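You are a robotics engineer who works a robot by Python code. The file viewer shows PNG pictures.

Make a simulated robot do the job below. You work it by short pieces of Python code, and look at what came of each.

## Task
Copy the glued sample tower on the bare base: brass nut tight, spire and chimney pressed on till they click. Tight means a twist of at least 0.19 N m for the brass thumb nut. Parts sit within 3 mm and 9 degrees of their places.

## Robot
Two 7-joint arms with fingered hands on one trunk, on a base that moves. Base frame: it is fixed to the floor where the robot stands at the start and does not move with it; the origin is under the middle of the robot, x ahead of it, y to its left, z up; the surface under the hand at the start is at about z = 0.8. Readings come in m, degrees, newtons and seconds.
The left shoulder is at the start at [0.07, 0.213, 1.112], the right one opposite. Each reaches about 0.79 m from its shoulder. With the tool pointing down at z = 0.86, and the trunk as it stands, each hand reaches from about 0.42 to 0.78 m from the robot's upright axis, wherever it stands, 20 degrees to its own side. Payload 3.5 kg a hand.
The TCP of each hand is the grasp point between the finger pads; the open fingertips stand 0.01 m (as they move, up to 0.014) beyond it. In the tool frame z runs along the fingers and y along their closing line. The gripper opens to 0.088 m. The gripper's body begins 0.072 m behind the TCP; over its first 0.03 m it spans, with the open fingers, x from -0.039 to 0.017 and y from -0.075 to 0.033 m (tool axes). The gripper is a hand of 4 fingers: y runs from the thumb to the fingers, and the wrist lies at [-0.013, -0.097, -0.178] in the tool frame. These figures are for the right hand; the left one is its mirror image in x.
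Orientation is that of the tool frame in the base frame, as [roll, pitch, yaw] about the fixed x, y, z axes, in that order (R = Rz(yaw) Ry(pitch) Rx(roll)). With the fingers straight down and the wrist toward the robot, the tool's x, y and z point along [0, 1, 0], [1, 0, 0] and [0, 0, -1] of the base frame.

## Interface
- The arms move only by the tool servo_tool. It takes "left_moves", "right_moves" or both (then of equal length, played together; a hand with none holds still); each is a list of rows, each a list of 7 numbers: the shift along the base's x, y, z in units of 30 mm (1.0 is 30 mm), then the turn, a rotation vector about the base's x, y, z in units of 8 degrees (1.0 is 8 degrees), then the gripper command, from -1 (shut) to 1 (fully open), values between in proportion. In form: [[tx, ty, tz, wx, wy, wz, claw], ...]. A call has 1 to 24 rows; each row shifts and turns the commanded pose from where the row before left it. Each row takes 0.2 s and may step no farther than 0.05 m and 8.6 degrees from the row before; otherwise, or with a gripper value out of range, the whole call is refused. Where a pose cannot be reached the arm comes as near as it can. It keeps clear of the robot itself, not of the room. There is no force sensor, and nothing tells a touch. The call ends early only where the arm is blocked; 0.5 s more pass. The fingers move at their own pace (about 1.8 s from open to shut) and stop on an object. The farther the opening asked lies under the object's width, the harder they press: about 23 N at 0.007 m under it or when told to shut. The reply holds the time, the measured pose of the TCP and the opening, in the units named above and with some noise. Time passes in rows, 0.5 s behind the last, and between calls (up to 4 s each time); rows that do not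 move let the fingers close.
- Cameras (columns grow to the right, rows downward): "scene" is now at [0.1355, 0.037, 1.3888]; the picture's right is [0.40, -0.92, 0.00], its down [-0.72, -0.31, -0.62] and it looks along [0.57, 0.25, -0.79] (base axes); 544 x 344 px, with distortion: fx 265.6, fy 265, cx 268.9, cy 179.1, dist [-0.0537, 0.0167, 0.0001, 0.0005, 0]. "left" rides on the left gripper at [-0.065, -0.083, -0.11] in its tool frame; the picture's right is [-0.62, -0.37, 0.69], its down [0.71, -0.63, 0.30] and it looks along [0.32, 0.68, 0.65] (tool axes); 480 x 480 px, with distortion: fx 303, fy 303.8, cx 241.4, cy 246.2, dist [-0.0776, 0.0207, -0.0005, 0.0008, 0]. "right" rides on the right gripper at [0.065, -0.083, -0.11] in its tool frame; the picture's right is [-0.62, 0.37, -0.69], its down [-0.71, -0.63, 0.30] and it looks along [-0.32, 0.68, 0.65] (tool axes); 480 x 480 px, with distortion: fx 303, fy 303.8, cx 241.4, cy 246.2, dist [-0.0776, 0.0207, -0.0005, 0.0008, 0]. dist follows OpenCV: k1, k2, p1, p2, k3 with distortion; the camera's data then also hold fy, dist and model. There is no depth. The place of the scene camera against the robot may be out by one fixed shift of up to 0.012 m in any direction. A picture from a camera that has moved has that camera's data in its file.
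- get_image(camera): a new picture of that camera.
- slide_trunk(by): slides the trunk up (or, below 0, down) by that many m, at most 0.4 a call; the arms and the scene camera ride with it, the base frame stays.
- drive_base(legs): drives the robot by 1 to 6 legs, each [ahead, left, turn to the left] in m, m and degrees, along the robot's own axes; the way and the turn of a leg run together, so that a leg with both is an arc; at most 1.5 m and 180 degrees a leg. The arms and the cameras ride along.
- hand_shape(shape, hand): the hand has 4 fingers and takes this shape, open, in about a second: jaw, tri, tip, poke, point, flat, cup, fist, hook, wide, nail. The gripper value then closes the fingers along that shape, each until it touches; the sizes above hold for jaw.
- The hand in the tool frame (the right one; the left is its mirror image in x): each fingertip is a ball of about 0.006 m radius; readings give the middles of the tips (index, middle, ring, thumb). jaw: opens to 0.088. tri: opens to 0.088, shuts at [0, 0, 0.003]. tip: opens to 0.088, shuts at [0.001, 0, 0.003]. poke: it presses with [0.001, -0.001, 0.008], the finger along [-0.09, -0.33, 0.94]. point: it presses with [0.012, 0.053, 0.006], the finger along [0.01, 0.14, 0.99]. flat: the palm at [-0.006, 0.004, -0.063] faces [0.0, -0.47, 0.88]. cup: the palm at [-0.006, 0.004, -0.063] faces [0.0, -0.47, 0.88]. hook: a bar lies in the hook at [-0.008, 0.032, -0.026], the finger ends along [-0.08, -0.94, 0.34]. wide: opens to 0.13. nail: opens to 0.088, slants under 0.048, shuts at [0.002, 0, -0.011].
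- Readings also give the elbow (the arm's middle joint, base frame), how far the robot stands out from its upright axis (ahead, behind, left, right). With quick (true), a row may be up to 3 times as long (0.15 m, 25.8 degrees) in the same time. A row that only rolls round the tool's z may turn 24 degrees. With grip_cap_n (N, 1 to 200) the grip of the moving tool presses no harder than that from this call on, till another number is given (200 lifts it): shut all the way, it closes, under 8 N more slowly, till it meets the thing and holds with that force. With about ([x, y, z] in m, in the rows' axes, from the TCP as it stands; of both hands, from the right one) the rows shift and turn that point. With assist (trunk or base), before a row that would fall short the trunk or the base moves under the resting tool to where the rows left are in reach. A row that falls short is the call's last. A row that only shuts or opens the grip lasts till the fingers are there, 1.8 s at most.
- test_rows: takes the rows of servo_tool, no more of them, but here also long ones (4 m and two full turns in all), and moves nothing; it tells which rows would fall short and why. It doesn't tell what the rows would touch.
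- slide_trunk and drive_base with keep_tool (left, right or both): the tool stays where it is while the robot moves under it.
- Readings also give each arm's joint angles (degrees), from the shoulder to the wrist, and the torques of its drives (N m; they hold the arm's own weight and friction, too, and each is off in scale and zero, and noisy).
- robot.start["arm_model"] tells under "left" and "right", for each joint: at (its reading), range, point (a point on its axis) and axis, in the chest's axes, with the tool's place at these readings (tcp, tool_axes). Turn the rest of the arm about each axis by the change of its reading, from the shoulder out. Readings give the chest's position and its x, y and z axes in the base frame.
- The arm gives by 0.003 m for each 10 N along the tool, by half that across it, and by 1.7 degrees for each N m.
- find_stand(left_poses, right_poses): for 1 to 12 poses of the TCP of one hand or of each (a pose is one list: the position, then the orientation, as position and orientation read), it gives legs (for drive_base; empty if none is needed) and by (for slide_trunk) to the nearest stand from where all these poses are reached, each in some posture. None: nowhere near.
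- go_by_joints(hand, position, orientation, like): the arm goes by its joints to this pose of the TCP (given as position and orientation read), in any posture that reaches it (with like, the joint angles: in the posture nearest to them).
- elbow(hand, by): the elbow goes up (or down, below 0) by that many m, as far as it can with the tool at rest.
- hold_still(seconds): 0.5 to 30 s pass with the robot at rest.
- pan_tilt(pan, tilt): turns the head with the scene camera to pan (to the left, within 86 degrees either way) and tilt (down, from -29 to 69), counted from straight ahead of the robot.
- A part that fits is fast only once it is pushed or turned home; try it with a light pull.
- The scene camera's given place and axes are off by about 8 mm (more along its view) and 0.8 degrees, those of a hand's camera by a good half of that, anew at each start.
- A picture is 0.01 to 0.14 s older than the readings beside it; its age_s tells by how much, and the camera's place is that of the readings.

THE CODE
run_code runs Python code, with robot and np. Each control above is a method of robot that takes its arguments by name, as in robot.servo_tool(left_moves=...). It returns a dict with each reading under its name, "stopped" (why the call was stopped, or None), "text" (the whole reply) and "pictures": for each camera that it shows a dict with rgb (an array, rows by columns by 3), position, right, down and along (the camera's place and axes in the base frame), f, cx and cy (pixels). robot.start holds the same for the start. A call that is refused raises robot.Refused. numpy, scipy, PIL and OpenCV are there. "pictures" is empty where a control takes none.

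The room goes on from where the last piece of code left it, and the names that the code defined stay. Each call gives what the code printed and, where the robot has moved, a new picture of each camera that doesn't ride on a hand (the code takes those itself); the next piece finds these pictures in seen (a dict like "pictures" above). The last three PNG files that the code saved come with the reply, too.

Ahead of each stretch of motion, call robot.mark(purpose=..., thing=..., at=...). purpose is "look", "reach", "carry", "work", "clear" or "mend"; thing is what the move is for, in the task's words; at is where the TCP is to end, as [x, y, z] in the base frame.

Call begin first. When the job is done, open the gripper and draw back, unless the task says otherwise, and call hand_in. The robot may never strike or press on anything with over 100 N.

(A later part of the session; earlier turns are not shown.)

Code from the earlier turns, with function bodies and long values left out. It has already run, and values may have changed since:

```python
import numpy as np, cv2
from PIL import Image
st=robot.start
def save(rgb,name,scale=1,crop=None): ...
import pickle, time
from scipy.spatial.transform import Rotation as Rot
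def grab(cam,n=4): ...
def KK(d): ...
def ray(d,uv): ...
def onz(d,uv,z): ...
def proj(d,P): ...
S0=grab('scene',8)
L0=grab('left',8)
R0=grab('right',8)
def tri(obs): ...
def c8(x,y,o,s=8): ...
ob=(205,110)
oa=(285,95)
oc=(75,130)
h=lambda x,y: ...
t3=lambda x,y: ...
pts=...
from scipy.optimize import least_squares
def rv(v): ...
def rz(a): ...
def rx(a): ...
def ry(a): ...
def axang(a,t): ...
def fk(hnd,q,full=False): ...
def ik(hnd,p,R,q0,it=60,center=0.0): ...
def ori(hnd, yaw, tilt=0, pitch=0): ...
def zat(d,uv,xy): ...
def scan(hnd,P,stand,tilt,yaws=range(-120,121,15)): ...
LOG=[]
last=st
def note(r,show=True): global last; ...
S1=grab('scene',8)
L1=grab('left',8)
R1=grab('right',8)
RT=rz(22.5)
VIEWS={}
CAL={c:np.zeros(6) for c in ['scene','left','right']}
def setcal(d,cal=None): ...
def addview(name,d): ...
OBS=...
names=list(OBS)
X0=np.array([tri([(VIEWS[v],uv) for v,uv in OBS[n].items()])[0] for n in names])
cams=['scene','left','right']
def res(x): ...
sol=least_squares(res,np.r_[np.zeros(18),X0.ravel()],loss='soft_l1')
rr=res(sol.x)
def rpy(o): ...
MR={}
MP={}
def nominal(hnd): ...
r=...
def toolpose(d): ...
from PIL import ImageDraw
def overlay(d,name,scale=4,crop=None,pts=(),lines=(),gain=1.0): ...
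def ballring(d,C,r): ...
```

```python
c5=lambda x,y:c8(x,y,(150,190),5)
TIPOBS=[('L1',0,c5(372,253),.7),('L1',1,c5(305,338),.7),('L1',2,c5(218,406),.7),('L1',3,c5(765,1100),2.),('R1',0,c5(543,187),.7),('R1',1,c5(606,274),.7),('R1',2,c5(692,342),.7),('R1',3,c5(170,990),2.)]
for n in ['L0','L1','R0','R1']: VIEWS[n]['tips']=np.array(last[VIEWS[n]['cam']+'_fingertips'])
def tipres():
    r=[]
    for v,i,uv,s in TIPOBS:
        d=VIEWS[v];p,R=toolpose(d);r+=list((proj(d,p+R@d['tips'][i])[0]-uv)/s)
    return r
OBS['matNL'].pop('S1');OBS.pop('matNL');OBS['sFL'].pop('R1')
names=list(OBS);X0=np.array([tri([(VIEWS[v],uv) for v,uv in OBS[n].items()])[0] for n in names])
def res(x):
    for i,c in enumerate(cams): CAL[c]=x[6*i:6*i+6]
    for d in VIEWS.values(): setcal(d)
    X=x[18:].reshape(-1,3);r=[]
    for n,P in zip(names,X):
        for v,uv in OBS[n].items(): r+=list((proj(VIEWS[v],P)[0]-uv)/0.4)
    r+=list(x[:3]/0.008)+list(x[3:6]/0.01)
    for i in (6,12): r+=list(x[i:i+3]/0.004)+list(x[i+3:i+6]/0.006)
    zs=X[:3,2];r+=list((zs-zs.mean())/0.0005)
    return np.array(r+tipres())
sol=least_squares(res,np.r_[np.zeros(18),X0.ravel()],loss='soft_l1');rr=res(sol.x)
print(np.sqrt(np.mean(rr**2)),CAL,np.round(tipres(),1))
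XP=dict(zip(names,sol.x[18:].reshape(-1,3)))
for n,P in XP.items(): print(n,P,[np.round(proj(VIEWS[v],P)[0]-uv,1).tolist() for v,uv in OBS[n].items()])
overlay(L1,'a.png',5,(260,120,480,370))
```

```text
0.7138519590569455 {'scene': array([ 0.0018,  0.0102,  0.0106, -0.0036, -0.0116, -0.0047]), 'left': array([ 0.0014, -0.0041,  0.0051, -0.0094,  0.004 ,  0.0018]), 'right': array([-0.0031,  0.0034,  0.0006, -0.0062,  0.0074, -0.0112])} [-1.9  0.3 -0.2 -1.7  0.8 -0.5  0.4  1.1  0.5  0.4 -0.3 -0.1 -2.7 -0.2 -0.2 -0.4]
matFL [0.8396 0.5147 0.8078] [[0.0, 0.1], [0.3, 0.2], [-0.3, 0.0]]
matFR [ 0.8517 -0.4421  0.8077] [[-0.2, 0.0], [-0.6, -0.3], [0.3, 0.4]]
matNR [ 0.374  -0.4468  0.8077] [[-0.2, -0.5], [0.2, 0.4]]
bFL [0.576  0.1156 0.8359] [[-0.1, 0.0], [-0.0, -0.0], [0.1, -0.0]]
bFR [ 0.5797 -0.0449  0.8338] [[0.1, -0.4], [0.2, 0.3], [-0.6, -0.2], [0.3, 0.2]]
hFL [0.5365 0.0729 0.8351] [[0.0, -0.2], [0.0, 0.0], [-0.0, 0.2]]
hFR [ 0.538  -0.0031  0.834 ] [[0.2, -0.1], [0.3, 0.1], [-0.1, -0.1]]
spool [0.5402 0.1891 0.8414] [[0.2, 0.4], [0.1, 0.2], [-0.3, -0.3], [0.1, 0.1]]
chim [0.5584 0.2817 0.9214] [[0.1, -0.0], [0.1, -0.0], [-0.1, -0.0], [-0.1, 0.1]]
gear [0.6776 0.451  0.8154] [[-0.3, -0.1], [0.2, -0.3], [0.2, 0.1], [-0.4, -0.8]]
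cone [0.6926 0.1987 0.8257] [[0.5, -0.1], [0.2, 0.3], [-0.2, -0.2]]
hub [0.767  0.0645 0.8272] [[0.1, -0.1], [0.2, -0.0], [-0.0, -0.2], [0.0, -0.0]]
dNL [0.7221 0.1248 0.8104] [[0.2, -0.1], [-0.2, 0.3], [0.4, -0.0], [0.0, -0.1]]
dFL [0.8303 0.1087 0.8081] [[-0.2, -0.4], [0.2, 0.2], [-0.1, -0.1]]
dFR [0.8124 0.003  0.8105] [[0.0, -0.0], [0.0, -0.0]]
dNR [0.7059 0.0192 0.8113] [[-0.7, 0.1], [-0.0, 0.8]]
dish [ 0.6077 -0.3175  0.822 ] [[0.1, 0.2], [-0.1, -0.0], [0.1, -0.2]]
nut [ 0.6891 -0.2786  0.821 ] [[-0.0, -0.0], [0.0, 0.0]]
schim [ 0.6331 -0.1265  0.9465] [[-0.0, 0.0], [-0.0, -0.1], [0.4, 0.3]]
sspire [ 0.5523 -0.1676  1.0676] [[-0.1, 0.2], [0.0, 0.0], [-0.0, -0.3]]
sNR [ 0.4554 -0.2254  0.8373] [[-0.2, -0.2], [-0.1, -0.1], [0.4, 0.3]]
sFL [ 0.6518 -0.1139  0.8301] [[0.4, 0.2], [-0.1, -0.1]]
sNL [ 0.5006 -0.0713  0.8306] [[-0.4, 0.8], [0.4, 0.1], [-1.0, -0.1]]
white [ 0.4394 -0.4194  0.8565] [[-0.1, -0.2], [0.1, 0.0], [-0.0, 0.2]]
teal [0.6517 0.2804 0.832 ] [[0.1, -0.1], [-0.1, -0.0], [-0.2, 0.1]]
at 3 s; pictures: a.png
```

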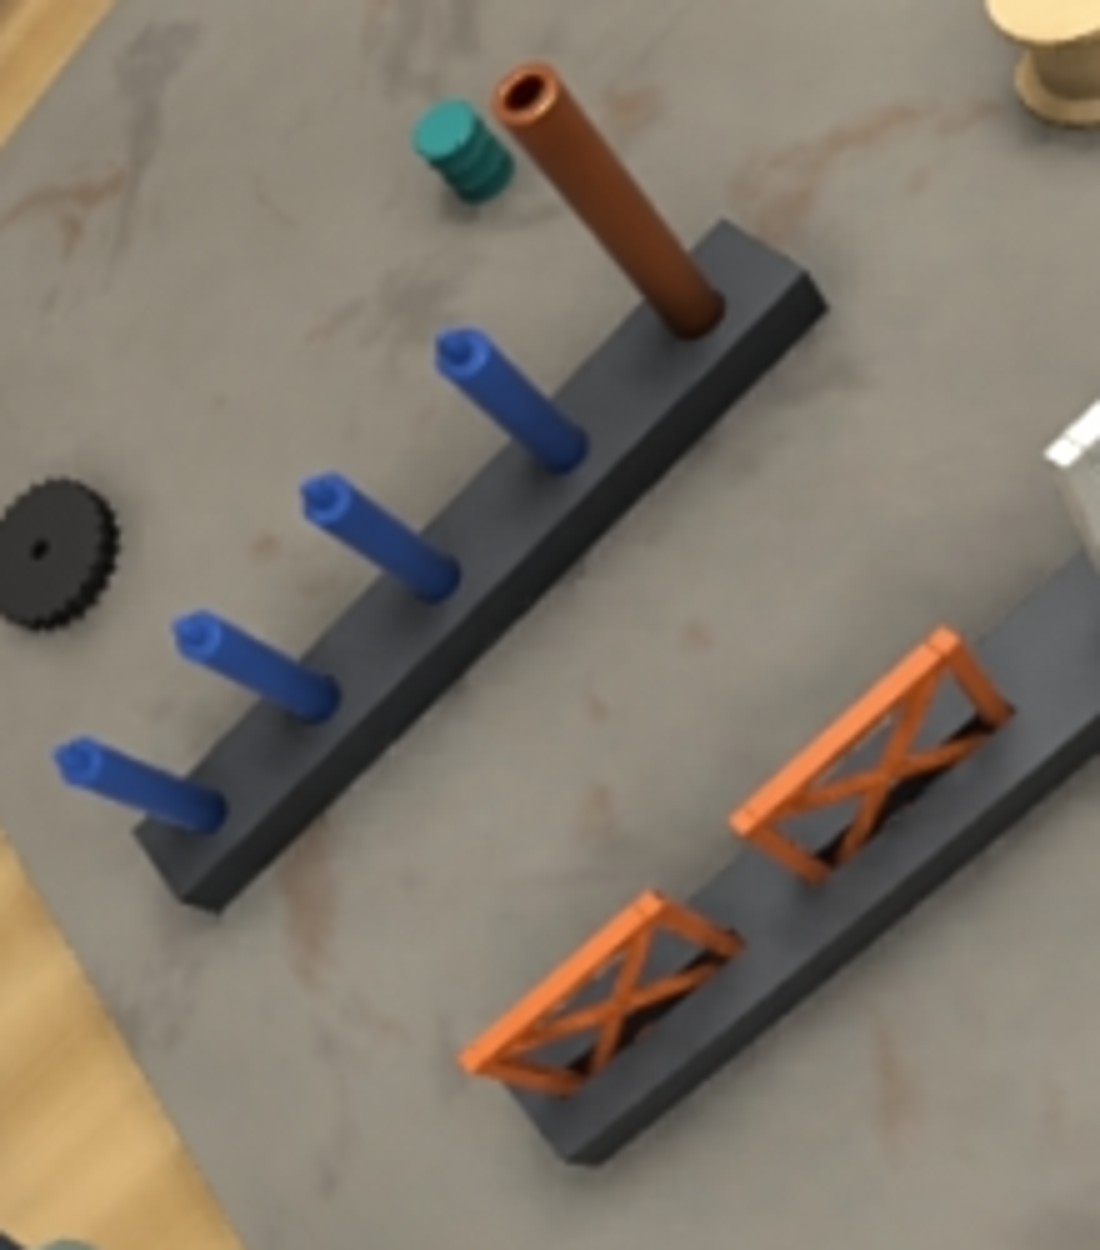

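```python
PAR={};OBJ={};PRI={}
def par(n,v,s=None):
    PAR[n]=float(v)
    if s: PRI[n]=(float(v),s)
class PD(dict):
    def __init__(s): s.used=set()
    def __getitem__(s,k): s.used.add(k);return PAR[k]
def defobj(name,geo,x,y,z,yaw=0.,parent=None,col=None):
    # z may be a number (own parameter) or a function of the parameters
    par(name+'.x',x);par(name+'.y',y);par(name+'.yaw',yaw);par(name+'.rx',0);par(name+'.ry',0)
    if not callable(z): par(name+'.z',z)
    OBJ[name]=dict(name=name,geo=geo,zf=z if callable(z) else None,parent=parent,col=col);return OBJ[name]
def opose(name,P=None,d=None):
    P=PAR if P is None else P;o=OBJ[name]
    t=np.array([P[name+'.x'],P[name+'.y'],o['zf'](P) if o['zf'] else P[name+'.z']])
    a=np.array([P[name+'.rx'],P[name+'.ry'],0.]);n=np.linalg.norm(a)
    R=axang(np.array([0,0,1.]),P[name+'.yaw'])
    if n>1e-9: R=axang(a/n,n)@R
    if 'R0' in o: R=o['R0']@R;t=o['R0']@t+o['p0']
    if o['parent'] and d is not None:
        p,Rt=d['tool'][o['parent']];t=p+Rt@t;R=Rt@R
    return t,R
NC=48;TH=np.linspace(0,2*np.pi,NC,endpoint=False);CS=np.c_[np.cos(TH),np.sin(TH),0*TH];CT=np.c_[-np.sin(TH),np.cos(TH),0*TH]
NL=16;TL=((np.arange(NL)+.5)/NL)[:,None]
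def curves(name,d,P=None):
    P=PAR if P is None else P;t,R=opose(name,P,d);c=R.T@(d['p']-t);X=[];Tn=[]
    def line(a,b):
        a=np.array(a,float);b=np.array(b,float);X.append(a+TL*(b-a));Tn.append(np.tile((b-a)/NL,(NL,1)))
    def circ(ox,oy,z,r): X.append(CS*r+[ox,oy,z]);Tn.append(CT*r*2*np.pi/NC)
    for g in OBJ[name]['geo'](P):
        k=g[0]
        if k=='circ': circ(*g[1:5])
        elif k=='line': line(g[1],g[2])
        elif k=='rect':
            x0,x1,y0,y1,z=g[1:6];q=[(x0,y0,z),(x1,y0,z),(x1,y1,z),(x0,y1,z)]
            for i in range(4): line(q[i],q[(i+1)%4])
        elif k in('box','boxtop'):
            x0,x1,y0,y1,z0,z1=g[1:7];q=[(x0,y0),(x1,y0),(x1,y1),(x0,y1)]
            for i in range(4):
                line(q[i]+(z1,),q[(i+1)%4]+(z1,))
                if k=='box': line(q[i]+(z0,),q[(i+1)%4]+(z0,));line(q[i]+(z0,),q[i]+(z1,))
        elif k=='rev':
            ox,oy,pr=g[1:4];skip=g[4] if len(g)>4 else ()
            rho=np.hypot(c[0]-ox,c[1]-oy);ph=np.arctan2(c[1]-oy,c[0]-ox)
            for i,(r,z) in enumerate(pr):
                if i not in skip: circ(ox,oy,z,r)
            for (r1,z1),(r2,z2) in zip(pr[:-1],pr[1:]):
                if z2-z1<1e-9: continue
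                cc=(r1-(r1-r2)*(c[2]-z1)/(z2-z1))/rho;dl=np.arccos(np.clip(cc,-1,1))
                for a in (ph+dl,ph-dl):
                    line((ox+r1*np.cos(a),oy+r1*np.sin(a),z1),(ox+r2*np.cos(a),oy+r2*np.sin(a),z2))
                    if abs(cc)>=1: Tn[-1]=Tn[-1]*0
        elif k=='ball':
            C=np.array(g[1],float);r=g[2];v=c-C;D=np.linalg.norm(v);v/=D;a=np.cross(v,[0,0,1.]);a/=np.linalg.norm(a);b=np.cross(v,a);rr=r*np.sqrt(1-(r/D)**2);B=np.array([a,b,v])
            X.append(C+v*r*r/D+CS@B*rr);Tn.append(CT@B*rr*2*np.pi/NC)
    return np.vstack(X)@R.T+t,np.vstack(Tn)@R.T
def occluded(X,d,names,m=0.00025):
    occ=np.zeros(len(X),bool)
    for n in names:
        t,R=opose(n,None,d);O=(X-t)@R;D=(d['p']-t)@R-O;D=np.where(np.abs(D)<1e-9,1e-9,D)
        for g in OBJ[n]['geo'](PAR):
            if g[0] in('box','boxtop','sbox'):
                lo=np.array(g[1:7:2])+m*.2;hi=np.array(g[2:7:2])-m*.2;a=(lo-O)/D;b=(hi-O)/D
                occ|=np.maximum(np.minimum(a,b).max(1),0)<np.minimum(np.maximum(a,b).min(1),1)
            elif g[0] in('rev','srev','ball'):
                if g[0]=='ball':
                    ox,oy=g[1][:2];pr=[(g[2]*np.sin(a),g[1][2]-g[2]*np.cos(a)) for a in np.linspace(0,np.pi,9)]
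                else: ox,oy,pr=g[1:4]
                for (r1,z1),(r2,z2) in zip(pr[:-1],pr[1:]):
                    if z2-z1<1e-9: continue
                    k=(r2-r1)/(z2-z1);a=(z1-O[:,2])/D[:,2];b=(z2-2e-5-O[:,2])/D[:,2];t0=np.maximum(np.minimum(a,b),0);t1=np.minimum(np.maximum(a,b),1)
                    x=O[:,0]-ox;y=O[:,1]-oy;r0=r1-m*.2+k*(O[:,2]-z1);rd=k*D[:,2]
                    A=D[:,0]**2+D[:,1]**2-rd**2;B=x*D[:,0]+y*D[:,1]-r0*rd;C=x*x+y*y-r0*r0
                    tv=np.clip(-B/np.where(np.abs(A)<1e-12,1e-12,A),t0,t1);f=lambda t:A*t*t+2*B*t+C
                    occ|=(t0<t1)&(np.minimum(np.minimum(f(t0),f(t1)),f(tv))<0)
    return occ
def handmask(d,gr=1.0):
    M=np.zeros(d['rgb'].shape[:2],np.uint8)
    for poly in d.get('polys',[]): cv2.fillPoly(M,[np.array(poly,np.int32)],1)
    if d['cam']=='scene': return M
    s=1 if d['cam']=='right' else -1;p,R=toolpose(d)
    def cap(a,ra,b,rb):
        pts=np.vstack([ballring(d,p+R@np.array(a),ra*gr),ballring(d,p+R@np.array(b),rb*gr)])
        cv2.fillConvexPoly(M,cv2.convexHull(np.clip(pts,-500,1000).astype(np.int32)),1)
    tp=d['tips'];base=np.array([0.0*s,-0.028,-0.07]);mid=base*0.45+tp[3]*0.55+[0,-0.004,0]
    cap(base,0.019,mid,0.011);cap(mid,0.010,tp[3],0.0075)
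    for i in range(3):
        kn=np.array([(0.006-0.014*i)*s,0.018,-0.062]);mid=kn*0.4+tp[i]*0.6+[0,0.004 if tp[i][1]<0.03 else 0.001,0]
        cap(kn,0.012,mid,0.009);cap(mid,0.009,tp[i],0.0065)
    poly=np.array([(0,235),(100,190),(140,195),(140,270),(105,360),(70,440),(30,480),(0,480)],float)
    if s==1: poly=np.c_[480-poly[:,0]+12,poly[:,1]-18];poly[-2:,1]=480
    cv2.fillPoly(M,[poly.astype(np.int32)],1)
    return M
def visible(name,d):
    X,Tn=curves(name,d);ok=((X-d['p'])@d['R'][:,2])>0.03
    Xc=(X-d['p'])@d['R'];ok&=np.hypot(Xc[:,0],Xc[:,1])<1.5*Xc[:,2]
    uv=proj(d,X);tg=proj(d,X+Tn*0.01)-uv;L=np.linalg.norm(tg,axis=1);ok&=L>1e-7
    H,Wd=d['rgb'].shape[:2];ok&=(uv[:,0]>4)&(uv[:,0]<Wd-5)&(uv[:,1]>4)&(uv[:,1]<H-5)
    idx=np.where(ok)[0]
    if len(idx):
        if 'mask' not in d: d['mask']=handmask(d)
        idx=idx[d['mask'][np.round(uv[idx,1]).astype(int),np.round(uv[idx,0]).astype(int)]==0]
    if len(idx): idx=idx[~occluded(X[idx],d,d['objs'])]
    return idx,uv[idx],tg[idx]/L[idx,None],L[idx]*100
def measure(name,d,Rg=2.5,thr=4.):
    idx,uv,tg,sp=visible(name,d)
    if len(idx)<3: return None
    n=np.c_[-tg[:,1],tg[:,0]];s=np.arange(-Rg-1,Rg+1.01,0.25);prof=0
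    if 'img' not in d: d['img']=cv2.GaussianBlur(d['rgb'],(0,0),0.45)
    for o in (-0.7,0,0.7):
        q=uv[:,None]+n[:,None]*s[None,:,None]+tg[:,None]*o
        prof=prof+cv2.remap(d['img'],q[...,0].astype(np.float32),q[...,1].astype(np.float32),cv2.INTER_CUBIC,borderMode=cv2.BORDER_REPLICATE)/3
    g=np.linalg.norm(prof[:,4:]-prof[:,:-4],axis=2)/1.73;ss=s[2:-2]
    pk=(g[:,1:-1]>=g[:,:-2])&(g[:,1:-1]>=g[:,2:]);sc=np.sqrt(g[:,1:-1])*np.exp(-ss[1:-1]**2/(2*(0.8*Rg)**2))*pk
    j=sc.argmax(1)+1;i=np.arange(len(j));a,b,c=g[i,j-1],g[i,j],g[i,j+1]
    off=ss[j]+0.25*np.clip(0.5*(a-c)/np.minimum(a-2*b+c,-1e-6),-1,1)
    ok=(sc.max(1)>0)&(b>thr);w=np.minimum(1,b/18)*np.sqrt(np.minimum(1,sp/2.5))
    if ok.sum()<3: return None
    return dict(o=name,d=d,idx=idx[ok],uv=(uv+n*off[:,None])[ok],n=n[ok],w=w[ok]*d.get('wt',1.))
def mres(m,P=None,X=None):
    if X is None: X=curves(m['o'],m['d'],P)[0][m['idx']]
    return ((proj(m['d'],X)-m['uv'])*m['n']).sum(1)
SIG=0.35
CALS=dict(scene=[.008]*3+[.01]*3,left=[.004]*3+[.006]*3,right=[.004]*3+[.006]*3)
def fit(views,objs,free,ranges=(3,2,1.5,1.2),cal=(),eps=(),epss=(2e-4,6e-4),extra=None,verbose=True,inner=2):
    views=[VIEWS[v] if isinstance(v,str) else v for v in views];free=list(free)
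    keys=[('p',k) for k in free]+[('c',c,i) for c in cal for i in range(6)]+[('e',v,i) for v in eps for i in range(6)];col={k:i for i,k in enumerate(keys)};N=len(keys)
    for v in eps: VIEWS[v].setdefault('eps',np.zeros(6))
    start={k:PAR[k] for k in free};dep={}
    for o in objs:
        P=PD();opose(o,P);OBJ[o]['geo'](P);dep[o]=[k for k in free if k in P.used]
    def bump(k,h):
        if k[0]=='p': PAR[k[1]]+=h
        elif k[0]=='c': CAL[k[1]][k[2]]+=h
        else: VIEWS[k[1]]['eps'][k[2]]+=h
    def upd():
        for d in VIEWS.values(): setcal(d)
    for Rg in ranges:
        upd();M=[m for d in views for o in objs if o in d['objs'] for m in [measure(o,d,Rg)] if m]
        for it in range(inner):
            H=np.zeros((N,N));b=np.zeros(N);cs=max(0.3,Rg*0.3)
            for m in M:
                d=m['d'];X=curves(m['o'],d)[0][m['idx']];r=mres(m,X=X);w=m['w']/SIG/np.sqrt(1+(r/cs)**2);cols=[];J=[];m['r']=r
                for k in dep[m['o']]:
                    PAR[k]+=1e-5;J.append((mres(m)-r)/1e-5);PAR[k]-=1e-5;cols.append(col[('p',k)])
                if d['cam'] in cal or d['name'] in eps:
                    for i in range(6):
                        c=CAL[d['cam']].copy();c[i]+=1e-5;setcal(d,c);j=(mres(m,X=X)-r)/1e-5;setcal(d)
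                        if d['cam'] in cal: J.append(j);cols.append(col[('c',d['cam'],i)])
                        if d['name'] in eps and OBJ[m['o']]['parent']!=d['cam']: J.append(j);cols.append(col[('e',d['name'],i)])
                if not cols: continue
                J=np.array(J).T*w[:,None];H[np.ix_(cols,cols)]+=J.T@J;b[cols]-=J.T@(r*w)
            for k,i in col.items():
                if k[0]=='p':
                    mu,s=PRI.get(k[1],(start[k[1]],0.2 if k[1].split('.')[-1] in('yaw','rx','ry') else 0.01));x=PAR[k[1]]-mu
                elif k[0]=='c': s=CALS[k[1]][k[2]];x=CAL[k[1]][k[2]]
                else: s=epss[k[2]//3];x=VIEWS[k[1]]['eps'][k[2]]
                H[i,i]+=1/s**2;b[i]-=x/s**2
            if extra:
                r=np.array(extra());J=np.zeros((len(r),N))
                for k,i in col.items():
                    if k[0]=='e': continue
                    bump(k,1e-5)
                    if k[0]=='c': upd()
                    J[:,i]=(np.array(extra())-r)/1e-5;bump(k,-1e-5)
                    if k[0]=='c': upd()
                H+=J.T@J;b-=J.T@r
            dx=np.linalg.solve(H,b)
            for k,i in col.items(): bump(k,dx[i])
            upd()
    sd=np.sqrt(np.diag(np.linalg.inv(H)));global SD,MEAS;SD=dict(zip(keys,sd));MEAS=M
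    for m in M: m['r']=mres(m)
    if verbose:
        print('med|r|',{d['name']:(round(float(np.median(np.abs(np.concatenate([m['r'] for m in M if m['d'] is d])))),2),sum(len(m['r']) for m in M if m['d'] is d)) for d in views if any(m['d'] is d for m in M)})
        print('  '.join('%s=%.2f(%.2f)'%((k,np.degrees(PAR[k]),np.degrees(SD[('p',k)])) if k.split('.')[-1] in('yaw','rx','ry') else (k,PAR[k]*1e3,SD[('p',k)]*1e3)) for k in free))
        for c in cal: print(c,CAL[c]*1e3,np.array([SD[('c',c,i)] for i in range(6)])*1e3)
        for v in eps: print(v,np.round(VIEWS[v]['eps']*1e3,2))
def show(d,name,scale=2,crop=None,objs=None,gain=1.0,pts=()):
    d=VIEWS[d] if isinstance(d,str) else d;P=list(pts)
    for o in (d['objs'] if objs is None else objs):
        if o in d['objs']: P.append((visible(o,d)[1],'lime' if not OBJ[o]['parent'] else 'magenta'))
    return overlay(d,name,scale,crop,pts=P,gain=gain)
c6=lambda x,y:c8(x,y,(260,120),5)
zr=0.821;zb=0.833
for k,uv in dict(p1=c6(205,812),p2=c6(317,698),p3=c6(436,578),p4=c6(564,448),ch=c6(697,312),rFL=c6(134,830),rNL=c6(186,902),rNR=c6(806,268),rFR=c6(725,219),t2a=c6(815,868),t2b=c6(1005,710),r2NL=c6(567,1160)).items(): print(k,onz(L1,uv,zr))
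for k in ['bFL','bFR','bNR','bNL','rod','hFL','hFR','hNR','hNL','barL','barR','pin','lad','tr1','tr2','spire','rail1','rail2','purple']: print(k,onz(S0,pts[k][0],pts[k][1]+(0.008 if pts[k][1]==.825 else 0.003)))
for k,uv in dict(slL1=c8(222,642,ob),slL2=c8(204,774,ob),slR1=c8(546,646,ob),slR2=c8(545,775,ob),lad1=c8(323,873,ob),lad2=c8(412,874,ob)).items(): print(k,onz(S0,uv,zb))
for k,uv in dict(r2FL=c8(125,650,oc),r2NL=c8(100,708,oc),r2NR=c8(718,712,oc),r2FR=c8(733,655,oc)).items(): print(k,onz(S0,uv,zr))
print(zat(L1,c6(462,350),onz(L1,c6(564,448),zr)[0,:2]),zat(L1,c6(840,730),onz(L1,c6(910,788),zr)[0,:2]),zat(S0,c8(540,552,oc),onz(S0,pts['lad'][0],zr)[0,:2]))
```

```text
p1 [[0.5599 0.4545 0.821 ]]
p2 [[0.5605 0.4111 0.821 ]]
p3 [[0.5606 0.3679 0.821 ]]
p4 [[0.5608 0.3241 0.821 ]]
ch [[0.561  0.2809 0.821 ]]
rFL [[0.572  0.4747 0.821 ]]
rNL [[0.5441 0.4735 0.821 ]]
rNR [[0.5484 0.2597 0.821 ]]
rFR [[0.5735 0.26   0.821 ]]
t2a [[0.448  0.3541 0.821 ]]
t2b [[0.4473 0.3077 0.821 ]]
r2NL [[0.4345 0.4327 0.821 ]]
bFL [[0.5784 0.1161 0.833 ]]
bFR [[ 0.5789 -0.0448  0.833 ]]
bNR [[ 0.4213 -0.0463  0.833 ]]
bNL [[0.4188 0.114  0.833 ]]
rod [[0.4981 0.0353 0.833 ]]
hFL [[0.5374 0.0733 0.833 ]]
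hFR [[ 0.5383 -0.0027  0.833 ]]
hNR [[ 0.4624 -0.0031  0.833 ]]
hNL [[0.4613 0.0729 0.833 ]]
barL [[0.4371 0.0969 0.833 ]]
barR [[ 0.4386 -0.0278  0.833 ]]
pin [[ 0.5635 -0.0324  0.833 ]]
lad [[0.4496 0.2723 0.823 ]]
tr1 [[0.4484 0.4027 0.823 ]]
tr2 [[0.4495 0.3357 0.823 ]]
spire [[0.4137 0.1787 0.808 ]]
rail1 [[ 0.7337 -0.2901  0.818 ]]
rail2 [[ 0.7342 -0.3647  0.818 ]]
purple [[ 0.4583 -0.3793  0.831 ]]
slL1 [[0.5234 0.0861 0.833 ]]
slL2 [[0.4746 0.0861 0.833 ]]
slR1 [[ 0.5241 -0.0156  0.833 ]]
slR2 [[ 0.4766 -0.0161  0.833 ]]
lad1 [[0.4417 0.0476 0.833 ]]
lad2 [[0.442  0.0218 0.833 ]]
r2FL [[0.4593 0.436  0.821 ]]
r2NL [[0.4388 0.4348 0.821 ]]
r2NR [[0.4434 0.2426 0.821 ]]
r2FR [[0.4632 0.2432 0.821 ]]
[0.5608 0.3242 0.8777] [0.4479 0.3317 0.8704] [0.4521 0.2719 0.893 ]
at 3 s; pictures: none, as the robot has not moved
```

```python
par('zm',0.806)
ZM=lambda P:P['zm']
for k,v in dict(mx=0.238,my=0.479,bh=0.027,bs=0.08,ph=0.038,phr=0.0067,bo=0.0625,bhr=0.0102,so=0.051,sl=0.025,sw=0.0027,lo=0.057,ll=0.014,pinx=0.066,piny=-0.068,pinr=0.0035,pinh=0.01,rodr=0.003,rodz=1.045,rh=0.015,r1l=0.107,r2l=0.096,rw=0.013,pr=0.006,pL=0.07,pegr=0.003,cr=0.007,cri=0.004,cL=0.113,tw=0.024,tt=0.002,tL=0.062,lw=0.0125,lL=0.085,br=0.009,bL=0.026).items(): par(k,v)
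defobj('mat',lambda P:[('line',(P['mx'],a,0),(P['mx'],b,0)) for a,b in [(-.47,-.2),(-.2,.1),(.1,.47)]]+[('line',(a,s*P['my'],0),(b,s*P['my'],0)) for s in (1,-1) for a,b in [(-.23,0),(0,.23)]]+[('line',(-P['mx'],a,0),(-P['mx'],b,0)) for a,b in [(-.47,0),(0,.47)]],0.607,0.035,ZM,np.radians(0.65))
def gbase(P,bare=True):
    s=P['bs'];g=[('boxtop',-s,s,-s,s,-P['bh'],0)]
    if not bare: return g
    g+=[('circ',a*P['ph'],b*P['ph'],0,P['phr']) for a in(1,-1) for b in(1,-1)]
    g+=[('circ',-P['bo'],b*P['bo'],0,P['bhr']) for b in(1,-1)]
    g+=[('rect',-P['sl'],P['sl'],b*P['so']-P['sw'],b*P['so']+P['sw'],0) for b in(1,-1)]
    g+=[('rect',-P['lo']-P['sw'],-P['lo']+P['sw'],-P['ll'],P['ll'],0)]
    return g
ZB=lambda P:P['zm']+P['bh']
defobj('base',gbase,0.4995,0.035,ZB,np.radians(0.6))
defobj('rod',lambda P:[('rev',0,0,[(P['rodr'],0),(P['rodr'],0.06),(P['rodr'],0.12),(P['rodr'],0.17),(P['rodr'],P['rodz']-P['zm']-P['bh'])],(1,2,3))],0.4995,0.035,ZB)
defobj('pin',lambda P:[('rev',0,0,[(P['pinr'],0),(P['pinr'],P['pinh'])])],0.5655,-0.0324,ZB)
defobj('sbase',lambda P:gbase(P,False),0.554,-0.1695,ZB,np.radians(-16))
defobj('stower',lambda P:[('sbox',-.056,.056,-.056,.056,0,0.07),('sbox',-.056,.056,-.033,.033,0,0.095),('sbox',-.018,.018,-.065,-.05,0,0.08),('srev',0,0,[(0.032,0.07),(0.032,0.19),(0.01,0.24)]),('srev',0.068,0.066,[(0.009,0),(0.009,0.12)]),('srev',-.0625,-.0625,[(.011,0),(.011,.012)]),('srev',.0625,-.0625,[(.011,0),(.011,.012)])],0.554,-0.1695,ZB,np.radians(-16))
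defobj('rack1',lambda P:[('box',-P['rw'],P['rw'],-P['r1l'],P['r1l'],0,P['rh'])],0.5605,0.367,ZM,np.radians(0.6))
defobj('rack2',lambda P:[('box',-P['rw'],P['rw'],-P['r2l'],P['r2l'],0,P['rh'])],0.4485,0.338,ZM,np.radians(0.6))
par('zp',0.001)
ZP=lambda P:P['zm']+P['zp']
gpost=lambda P:[('rev',0,0,[(P['pr'],0),(P['pr'],0.035),(P['pr'],P['pL'])],(1,)),('srev',0,0,[(P['pegr'],P['pL']),(P['pegr'],P['pL']+0.005),(0.001,P['pL']+0.008)])]
for i,y in enumerate([0.4545,0.4111,0.3679,0.3241]): defobj('p%d'%(i+1),gpost,0.5605,y,ZP)
defobj('chim',lambda P:[('rev',0,0,[(P['cr'],0),(P['cr'],0.06),(P['cr'],P['cL'])],(1,)),('circ',0,0,P['cL'],P['cri'])],0.561,0.2809,ZP)
gtr=lambda P:[('box',-P['tt'],P['tt'],-P['tw'],P['tw'],0,P['tL'])]
defobj('tr1',gtr,0.4475,0.398,ZP);defobj('tr2',gtr,0.448,0.3315,ZP)
defobj('lad',lambda P:[('box',-P['tt'],P['tt'],-P['lw'],P['lw'],0,P['lL'])],0.45,0.271,ZP)
gbar=lambda P:[('rev',0,0,[(P['br'],0),(P['br'],P['bL'])])]
defobj('teal',gbar,0.6517,0.2804,ZM);defobj('purple',gbar,0.4583,-0.3793,ZM)
for k,v in dict(spr=0.017,sph=0.035,spf=0.004,spc=0.011,hr=0.0036,gr=0.025,gh=0.009,cnr=0.0235,cnh=0.019,cnb=0.004,cnt=0.004,ds=0.0545,dt=0.004,hubr=0.0125,hubh=0.021,dhr=0.0037,wr=0.016,wh=0.046,dir=0.027,dih=0.012,diw=0.003,dif=0.003,nr=0.013,nh=0.011,dro=0.047).items(): par(k,v)
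defobj('spool',lambda P:[('rev',0,0,[(P['spr'],0),(P['spr'],P['spf'])]),('rev',0,0,[(P['spc'],P['spf']),(P['spc'],P['sph']-P['spf'])],(0,1)),('rev',0,0,[(P['spr'],P['sph']-P['spf']),(P['spr'],P['sph'])]),('circ',0,0,P['sph'],P['hr'])],0.5402,0.1891,ZM)
defobj('gear',lambda P:[('rev',0,0,[(P['gr'],0),(P['gr'],P['gh'])]),('circ',0,0,P['gh'],P['hr'])],0.6776,0.451,ZM)
defobj('cone',lambda P:[('rev',0,0,[(P['cnr'],0),(P['cnr'],P['cnb']),(P['cnt'],P['cnh'])],(2,)),('circ',0,0,P['cnh'],P['hr'])],0.6926,0.1987,ZM)
defobj('deck',lambda P:[('boxtop',-P['ds'],P['ds'],-P['ds'],P['ds'],0,P['dt']),('rev',0,0,[(P['hubr'],P['dt']),(P['hubr'],P['hubh'])]),('circ',0,0,P['hubh'],P['hr'])]+[('circ',a*P['ph'],b*P['ph'],P['dt'],P['dhr']) for a in(1,-1) for b in(1,-1)]+[('sbox',a*P['dro']-.005,a*P['dro']+.005,-.03,.03,0,0.012) for a in(1,-1)],0.7675,0.064,ZM,np.radians(-9))
defobj('white',lambda P:[('rev',0,0,[(P['wr'],0),(P['wr'],P['wh'])]),('circ',0,0,P['wh'],P['hr'])],0.4410,-0.4215,ZM)
defobj('dish',lambda P:[('rev',0,0,[(P['dir'],0),(P['dir'],P['dih'])]),('circ',0,0,P['dih'],P['dir']-P['diw'])],0.6185,-0.327,ZM)
defobj('nut',lambda P:[('rev',0,0,[(P['nr'],0),(P['nr'],P['nh'])]),('circ',0,0,P['nh'],P['hr'])],0.691,-0.280,ZM)
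for d in VIEWS.values(): d['objs']=list(OBJ);d.pop('mask',None)
S0['polys']=[[(0,0),(175,70),(175,118),(138,148),(120,148),(100,115),(0,95)],[(0,150),(35,200),(100,280),(180,325),(180,344),(0,344)],[(360,0),(544,0),(470,70),(410,118),(395,118)]]
S1['polys']=[[(0,115),(62,120),(62,155),(25,202),(0,200)],[(228,0),(340,0),(300,98),(286,98)]]
show(S0,'a.png',4,(50,95,330,265));show(L0,'b.png',4,(200,0,480,480));show(R0,'c.png',4,(0,150,260,480))
```

```text
Traceback (most recent call last):
  File "code12", line 43, in <module>
    show(S0,'a.png',4,(50,95,330,265));show(L0,'b.png',4,(200,0,480,480));show(R0,'c.png',4,(0,150,260,480))
    ~~~~^^^^^^^^^^^^^^^^^^^^^^^^^^^^^^
  File "code11", line 182, in show
    if o in d['objs']: P.append((visible(o,d)[1],'lime' if not OBJ[o]['parent'] else 'magenta'))
                                 ~~~~~~~^^^^^
  File "code11", line 96, in visible
    X,Tn=curves(name,d);ok=((X-d['p'])@d['R'][:,2])>0.03
         ~~~~~~^^^^^^^^
  File "code11", line 57, in curves
    return np.vstack(X)@R.T+t,np.vstack(Tn)@R.T
           ~~~~~~~~~^^^
ValueError: need at least one array to concatenate
at 3 s; pictures: none, as the robot has not moved
```

```python
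_curves=curves
def curves(name,d,P=None):
    try: return _curves(name,d,P)
    except ValueError: return np.array([[0,0,5.]]),np.zeros((1,3))
show(S0,'a.png',4,(50,95,330,265));show(L0,'b.png',3,(200,0,480,480));show(R0,'c.png',3,(0,150,260,480))
```

```text
at 3 s; pictures: a.png, b.png, c.png
```

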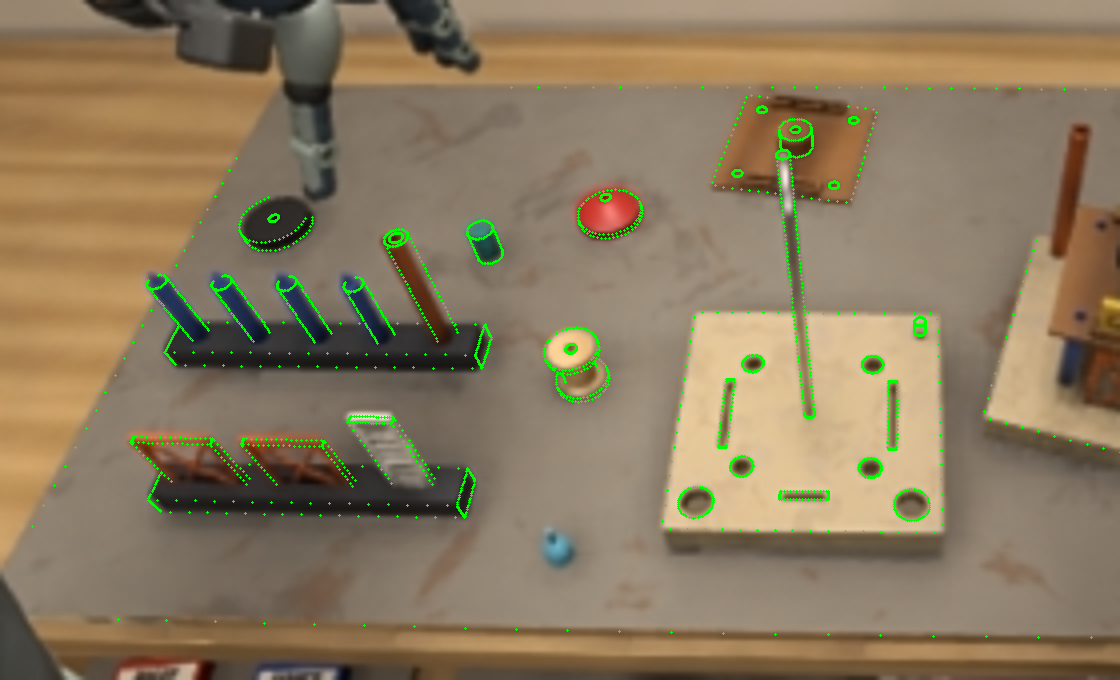

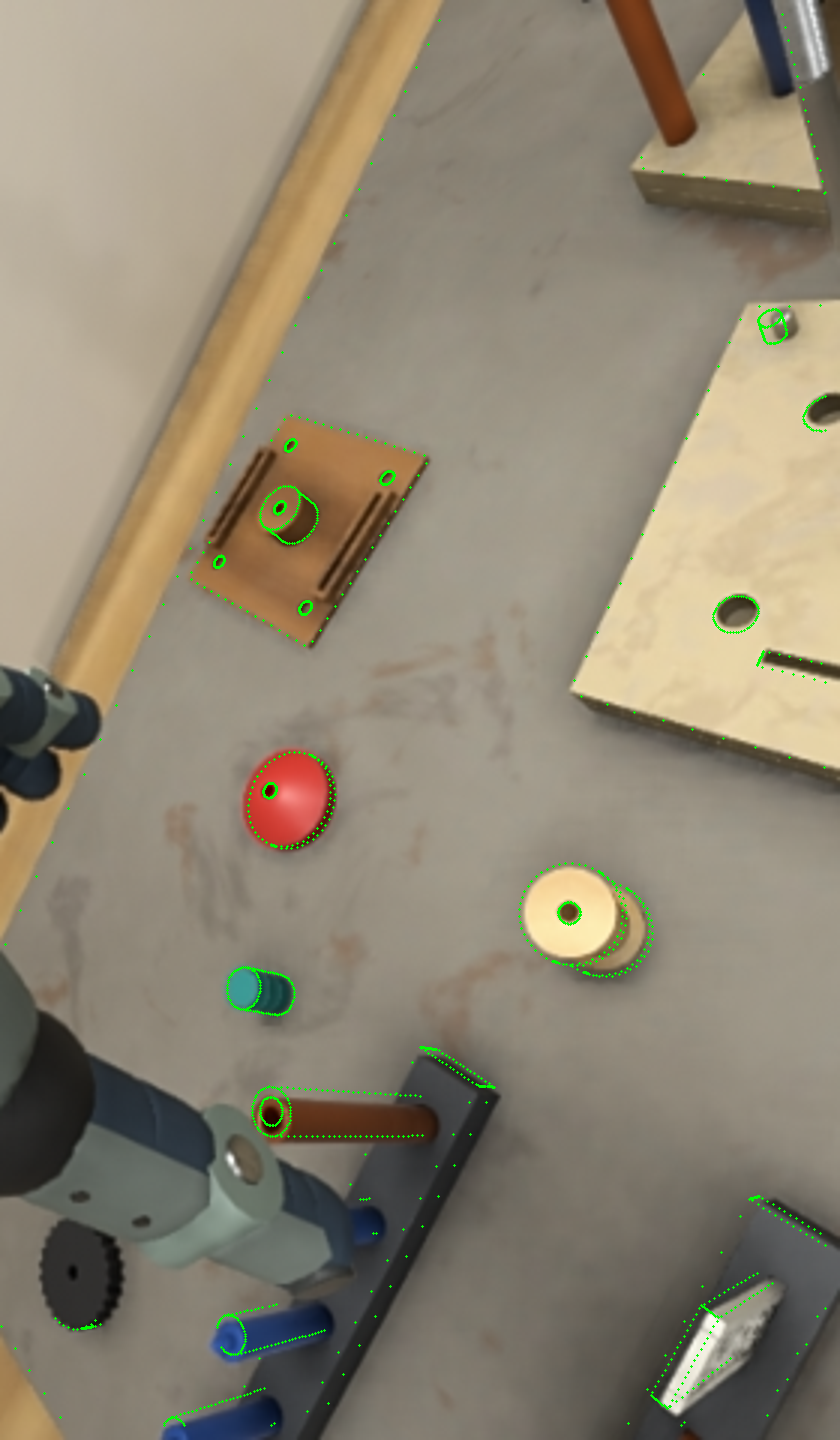

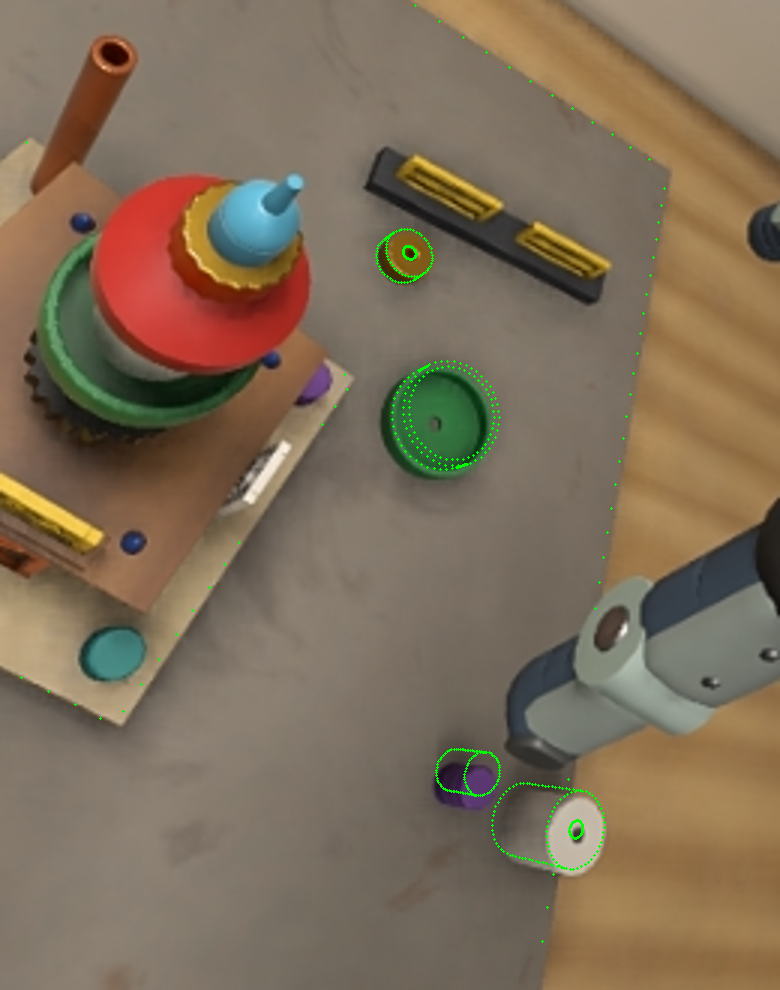

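```python
PAR['dish.x']-=0.004;PAR['dish.y']+=0.003;PAR['purple.x']-=0.006;PAR['pin.x']-=0.002;PAR['pin.y']-=0.002
def xy(*n): return [a+b for a in n for b in('.x','.y')]
def xyw(*n): return [a+b for a in n for b in('.x','.y','.yaw')]
ALLO=[o for o in OBJ if o not in('stower','rod','pin')]
FREE=['zm','mx','my','bh','bs','ph','phr','bo','bhr','so','sl','sw','lo','ll','rh','r1l','r2l','rw','pr','pL','cr','cri','cL','tw','tt','tL','lw','lL','br','bL','spr','sph','gr','gh','cnr','cnh','ds','hubr','hubh','wr','wh','dir','dih','nr','nh']+xyw('mat','base','sbase','rack1','rack2','tr1','tr2','lad','deck')+xy('p1','p2','p3','p4','chim','teal','purple','spool','gear','cone','white','dish','nut')
t0=time.time()
fit(list(VIEWS),ALLO,FREE,ranges=(4,3,2.5,2,1.5,1.2),cal=cams,extra=tipres)
print(time.time()-t0,np.round(tipres(),1))
show(L1,'a.png',4,(220,0,480,400));show(L0,'b.png',3,(200,0,480,480));show(R0,'c.png',3,(0,150,260,480))
```

```text
med|r| {'S0': (0.23, 3304), 'L0': (0.19, 1550), 'R0': (0.22, 610), 'S1': (0.21, 3290), 'L1': (0.17, 1624), 'R1': (0.29, 593)}
zm=806.01(0.80)  mx=242.07(0.33)  my=484.92(0.57)  bh=24.02(0.24)  bs=81.02(0.10)  ph=38.50(0.08)  phr=6.00(0.06)  bo=63.02(0.17)  bhr=8.99(0.15)  so=51.64(0.10)  sl=24.99(0.19)  sw=2.30(0.07)  lo=59.03(0.26)  ll=12.40(0.52)  rh=19.02(0.17)  r1l=106.62(0.15)  r2l=96.63(0.13)  rw=13.13(0.07)  pr=5.82(0.04)  pL=72.08(0.28)  cr=6.37(0.04)  cri=3.73(0.09)  cL=112.80(0.25)  tw=24.59(0.09)  tt=1.95(0.03)  tL=59.84(0.61)  lw=12.19(0.09)  lL=89.10(0.33)  br=8.78(0.07)  bL=25.36(0.25)  spr=15.18(0.05)  sph=32.69(0.22)  gr=24.76(0.13)  gh=8.66(0.30)  cnr=24.78(0.08)  cnh=17.49(0.31)  ds=55.55(0.12)  hubr=13.69(0.09)  hubh=20.56(0.21)  wr=15.85(0.07)  wh=44.42(0.46)  dir=28.39(0.08)  dih=10.60(0.32)  nr=12.92(0.15)  nh=10.91(0.50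)  mat.x=611.89(0.70)  mat.y=35.45(0.35)  mat.yaw=0.58(0.03)  base.x=501.98(0.55)  base.y=32.96(0.23)  base.yaw=0.70(0.06)  sbase.x=559.37(0.62)  sbase.y=-173.44(0.44)  sbase.yaw=-14.81(0.09)  rack1.x=559.20(0.67)  rack1.y=368.50(0.36)  rack1.yaw=0.55(0.06)  rack2.x=448.84(0.55)  rack2.y=336.97(0.30)  rack2.yaw=0.55(0.07)  tr1.x=449.26(0.59)  tr1.y=401.16(0.40)  tr1.yaw=0.47(0.22)  tr2.x=449.89(0.58)  tr2.y=332.95(0.30)  tr2.yaw=0.63(0.22)  lad.x=448.91(0.53)  lad.y=269.84(0.25)  lad.yaw=0.84(0.23)  deck.x=770.72(0.87)  deck.y=64.53(0.34)  deck.yaw=-8.41(0.11)  p1.x=558.92(0.75)  p1.y=454.02(0.46)  p2.x=559.17(0.70)  p2.y=411.34(0.39)  p3.x=559.60(0.68)  p3.y=368.70(0.34)  p4.x=560.09(0.69)  p4.y=325.95(0.31)  chim.x=560.76(0.65)  chim.y=283.23(0.26)  teal.x=654.88(0.78)  teal.y=281.77(0.31)  purple.x=456.92(0.52)  purple.y=-381.15(0.64)  spool.x=543.17(0.62)  spool.y=189.33(0.21)  gear.x=679.84(0.86)  gear.y=452.80(0.48)  cone.x=696.88(0.81)  cone.y=199.79(0.29)  white.x=442.45(0.51)  white.y=-425.35(0.73)  dish.x=617.13(0.67)  dish.y=-325.32(0.62)  nut.x=694.23(0.81)  nut.y=-282.11(0.62)
scene [  8.2314  14.4839   8.503    3.3188 -18.1714  -4.1818] [0.4094 0.4409 0.3738 0.6374 0.6057 0.3773]
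left [ 2.3294 -3.5196  5.8592 -7.7453 -1.7816  1.5027] [0.2461 0.2076 0.6251 0.5887 0.6779 0.3185]
right [ -3.7814   5.5992   2.0074   3.855   12.6117 -12.2983] [0.3628 0.3103 0.6678 1.0072 1.2    0.7008]
3.6288273334503174 [-1.9 -0.5 -0.2 -2.4  0.9 -1.1  0.2  1.3  0.  -0.7 -0.7 -0.9 -3.  -0.7 -0.7 -0.6]
at 3 s; pictures: a.png, b.png, c.png
```

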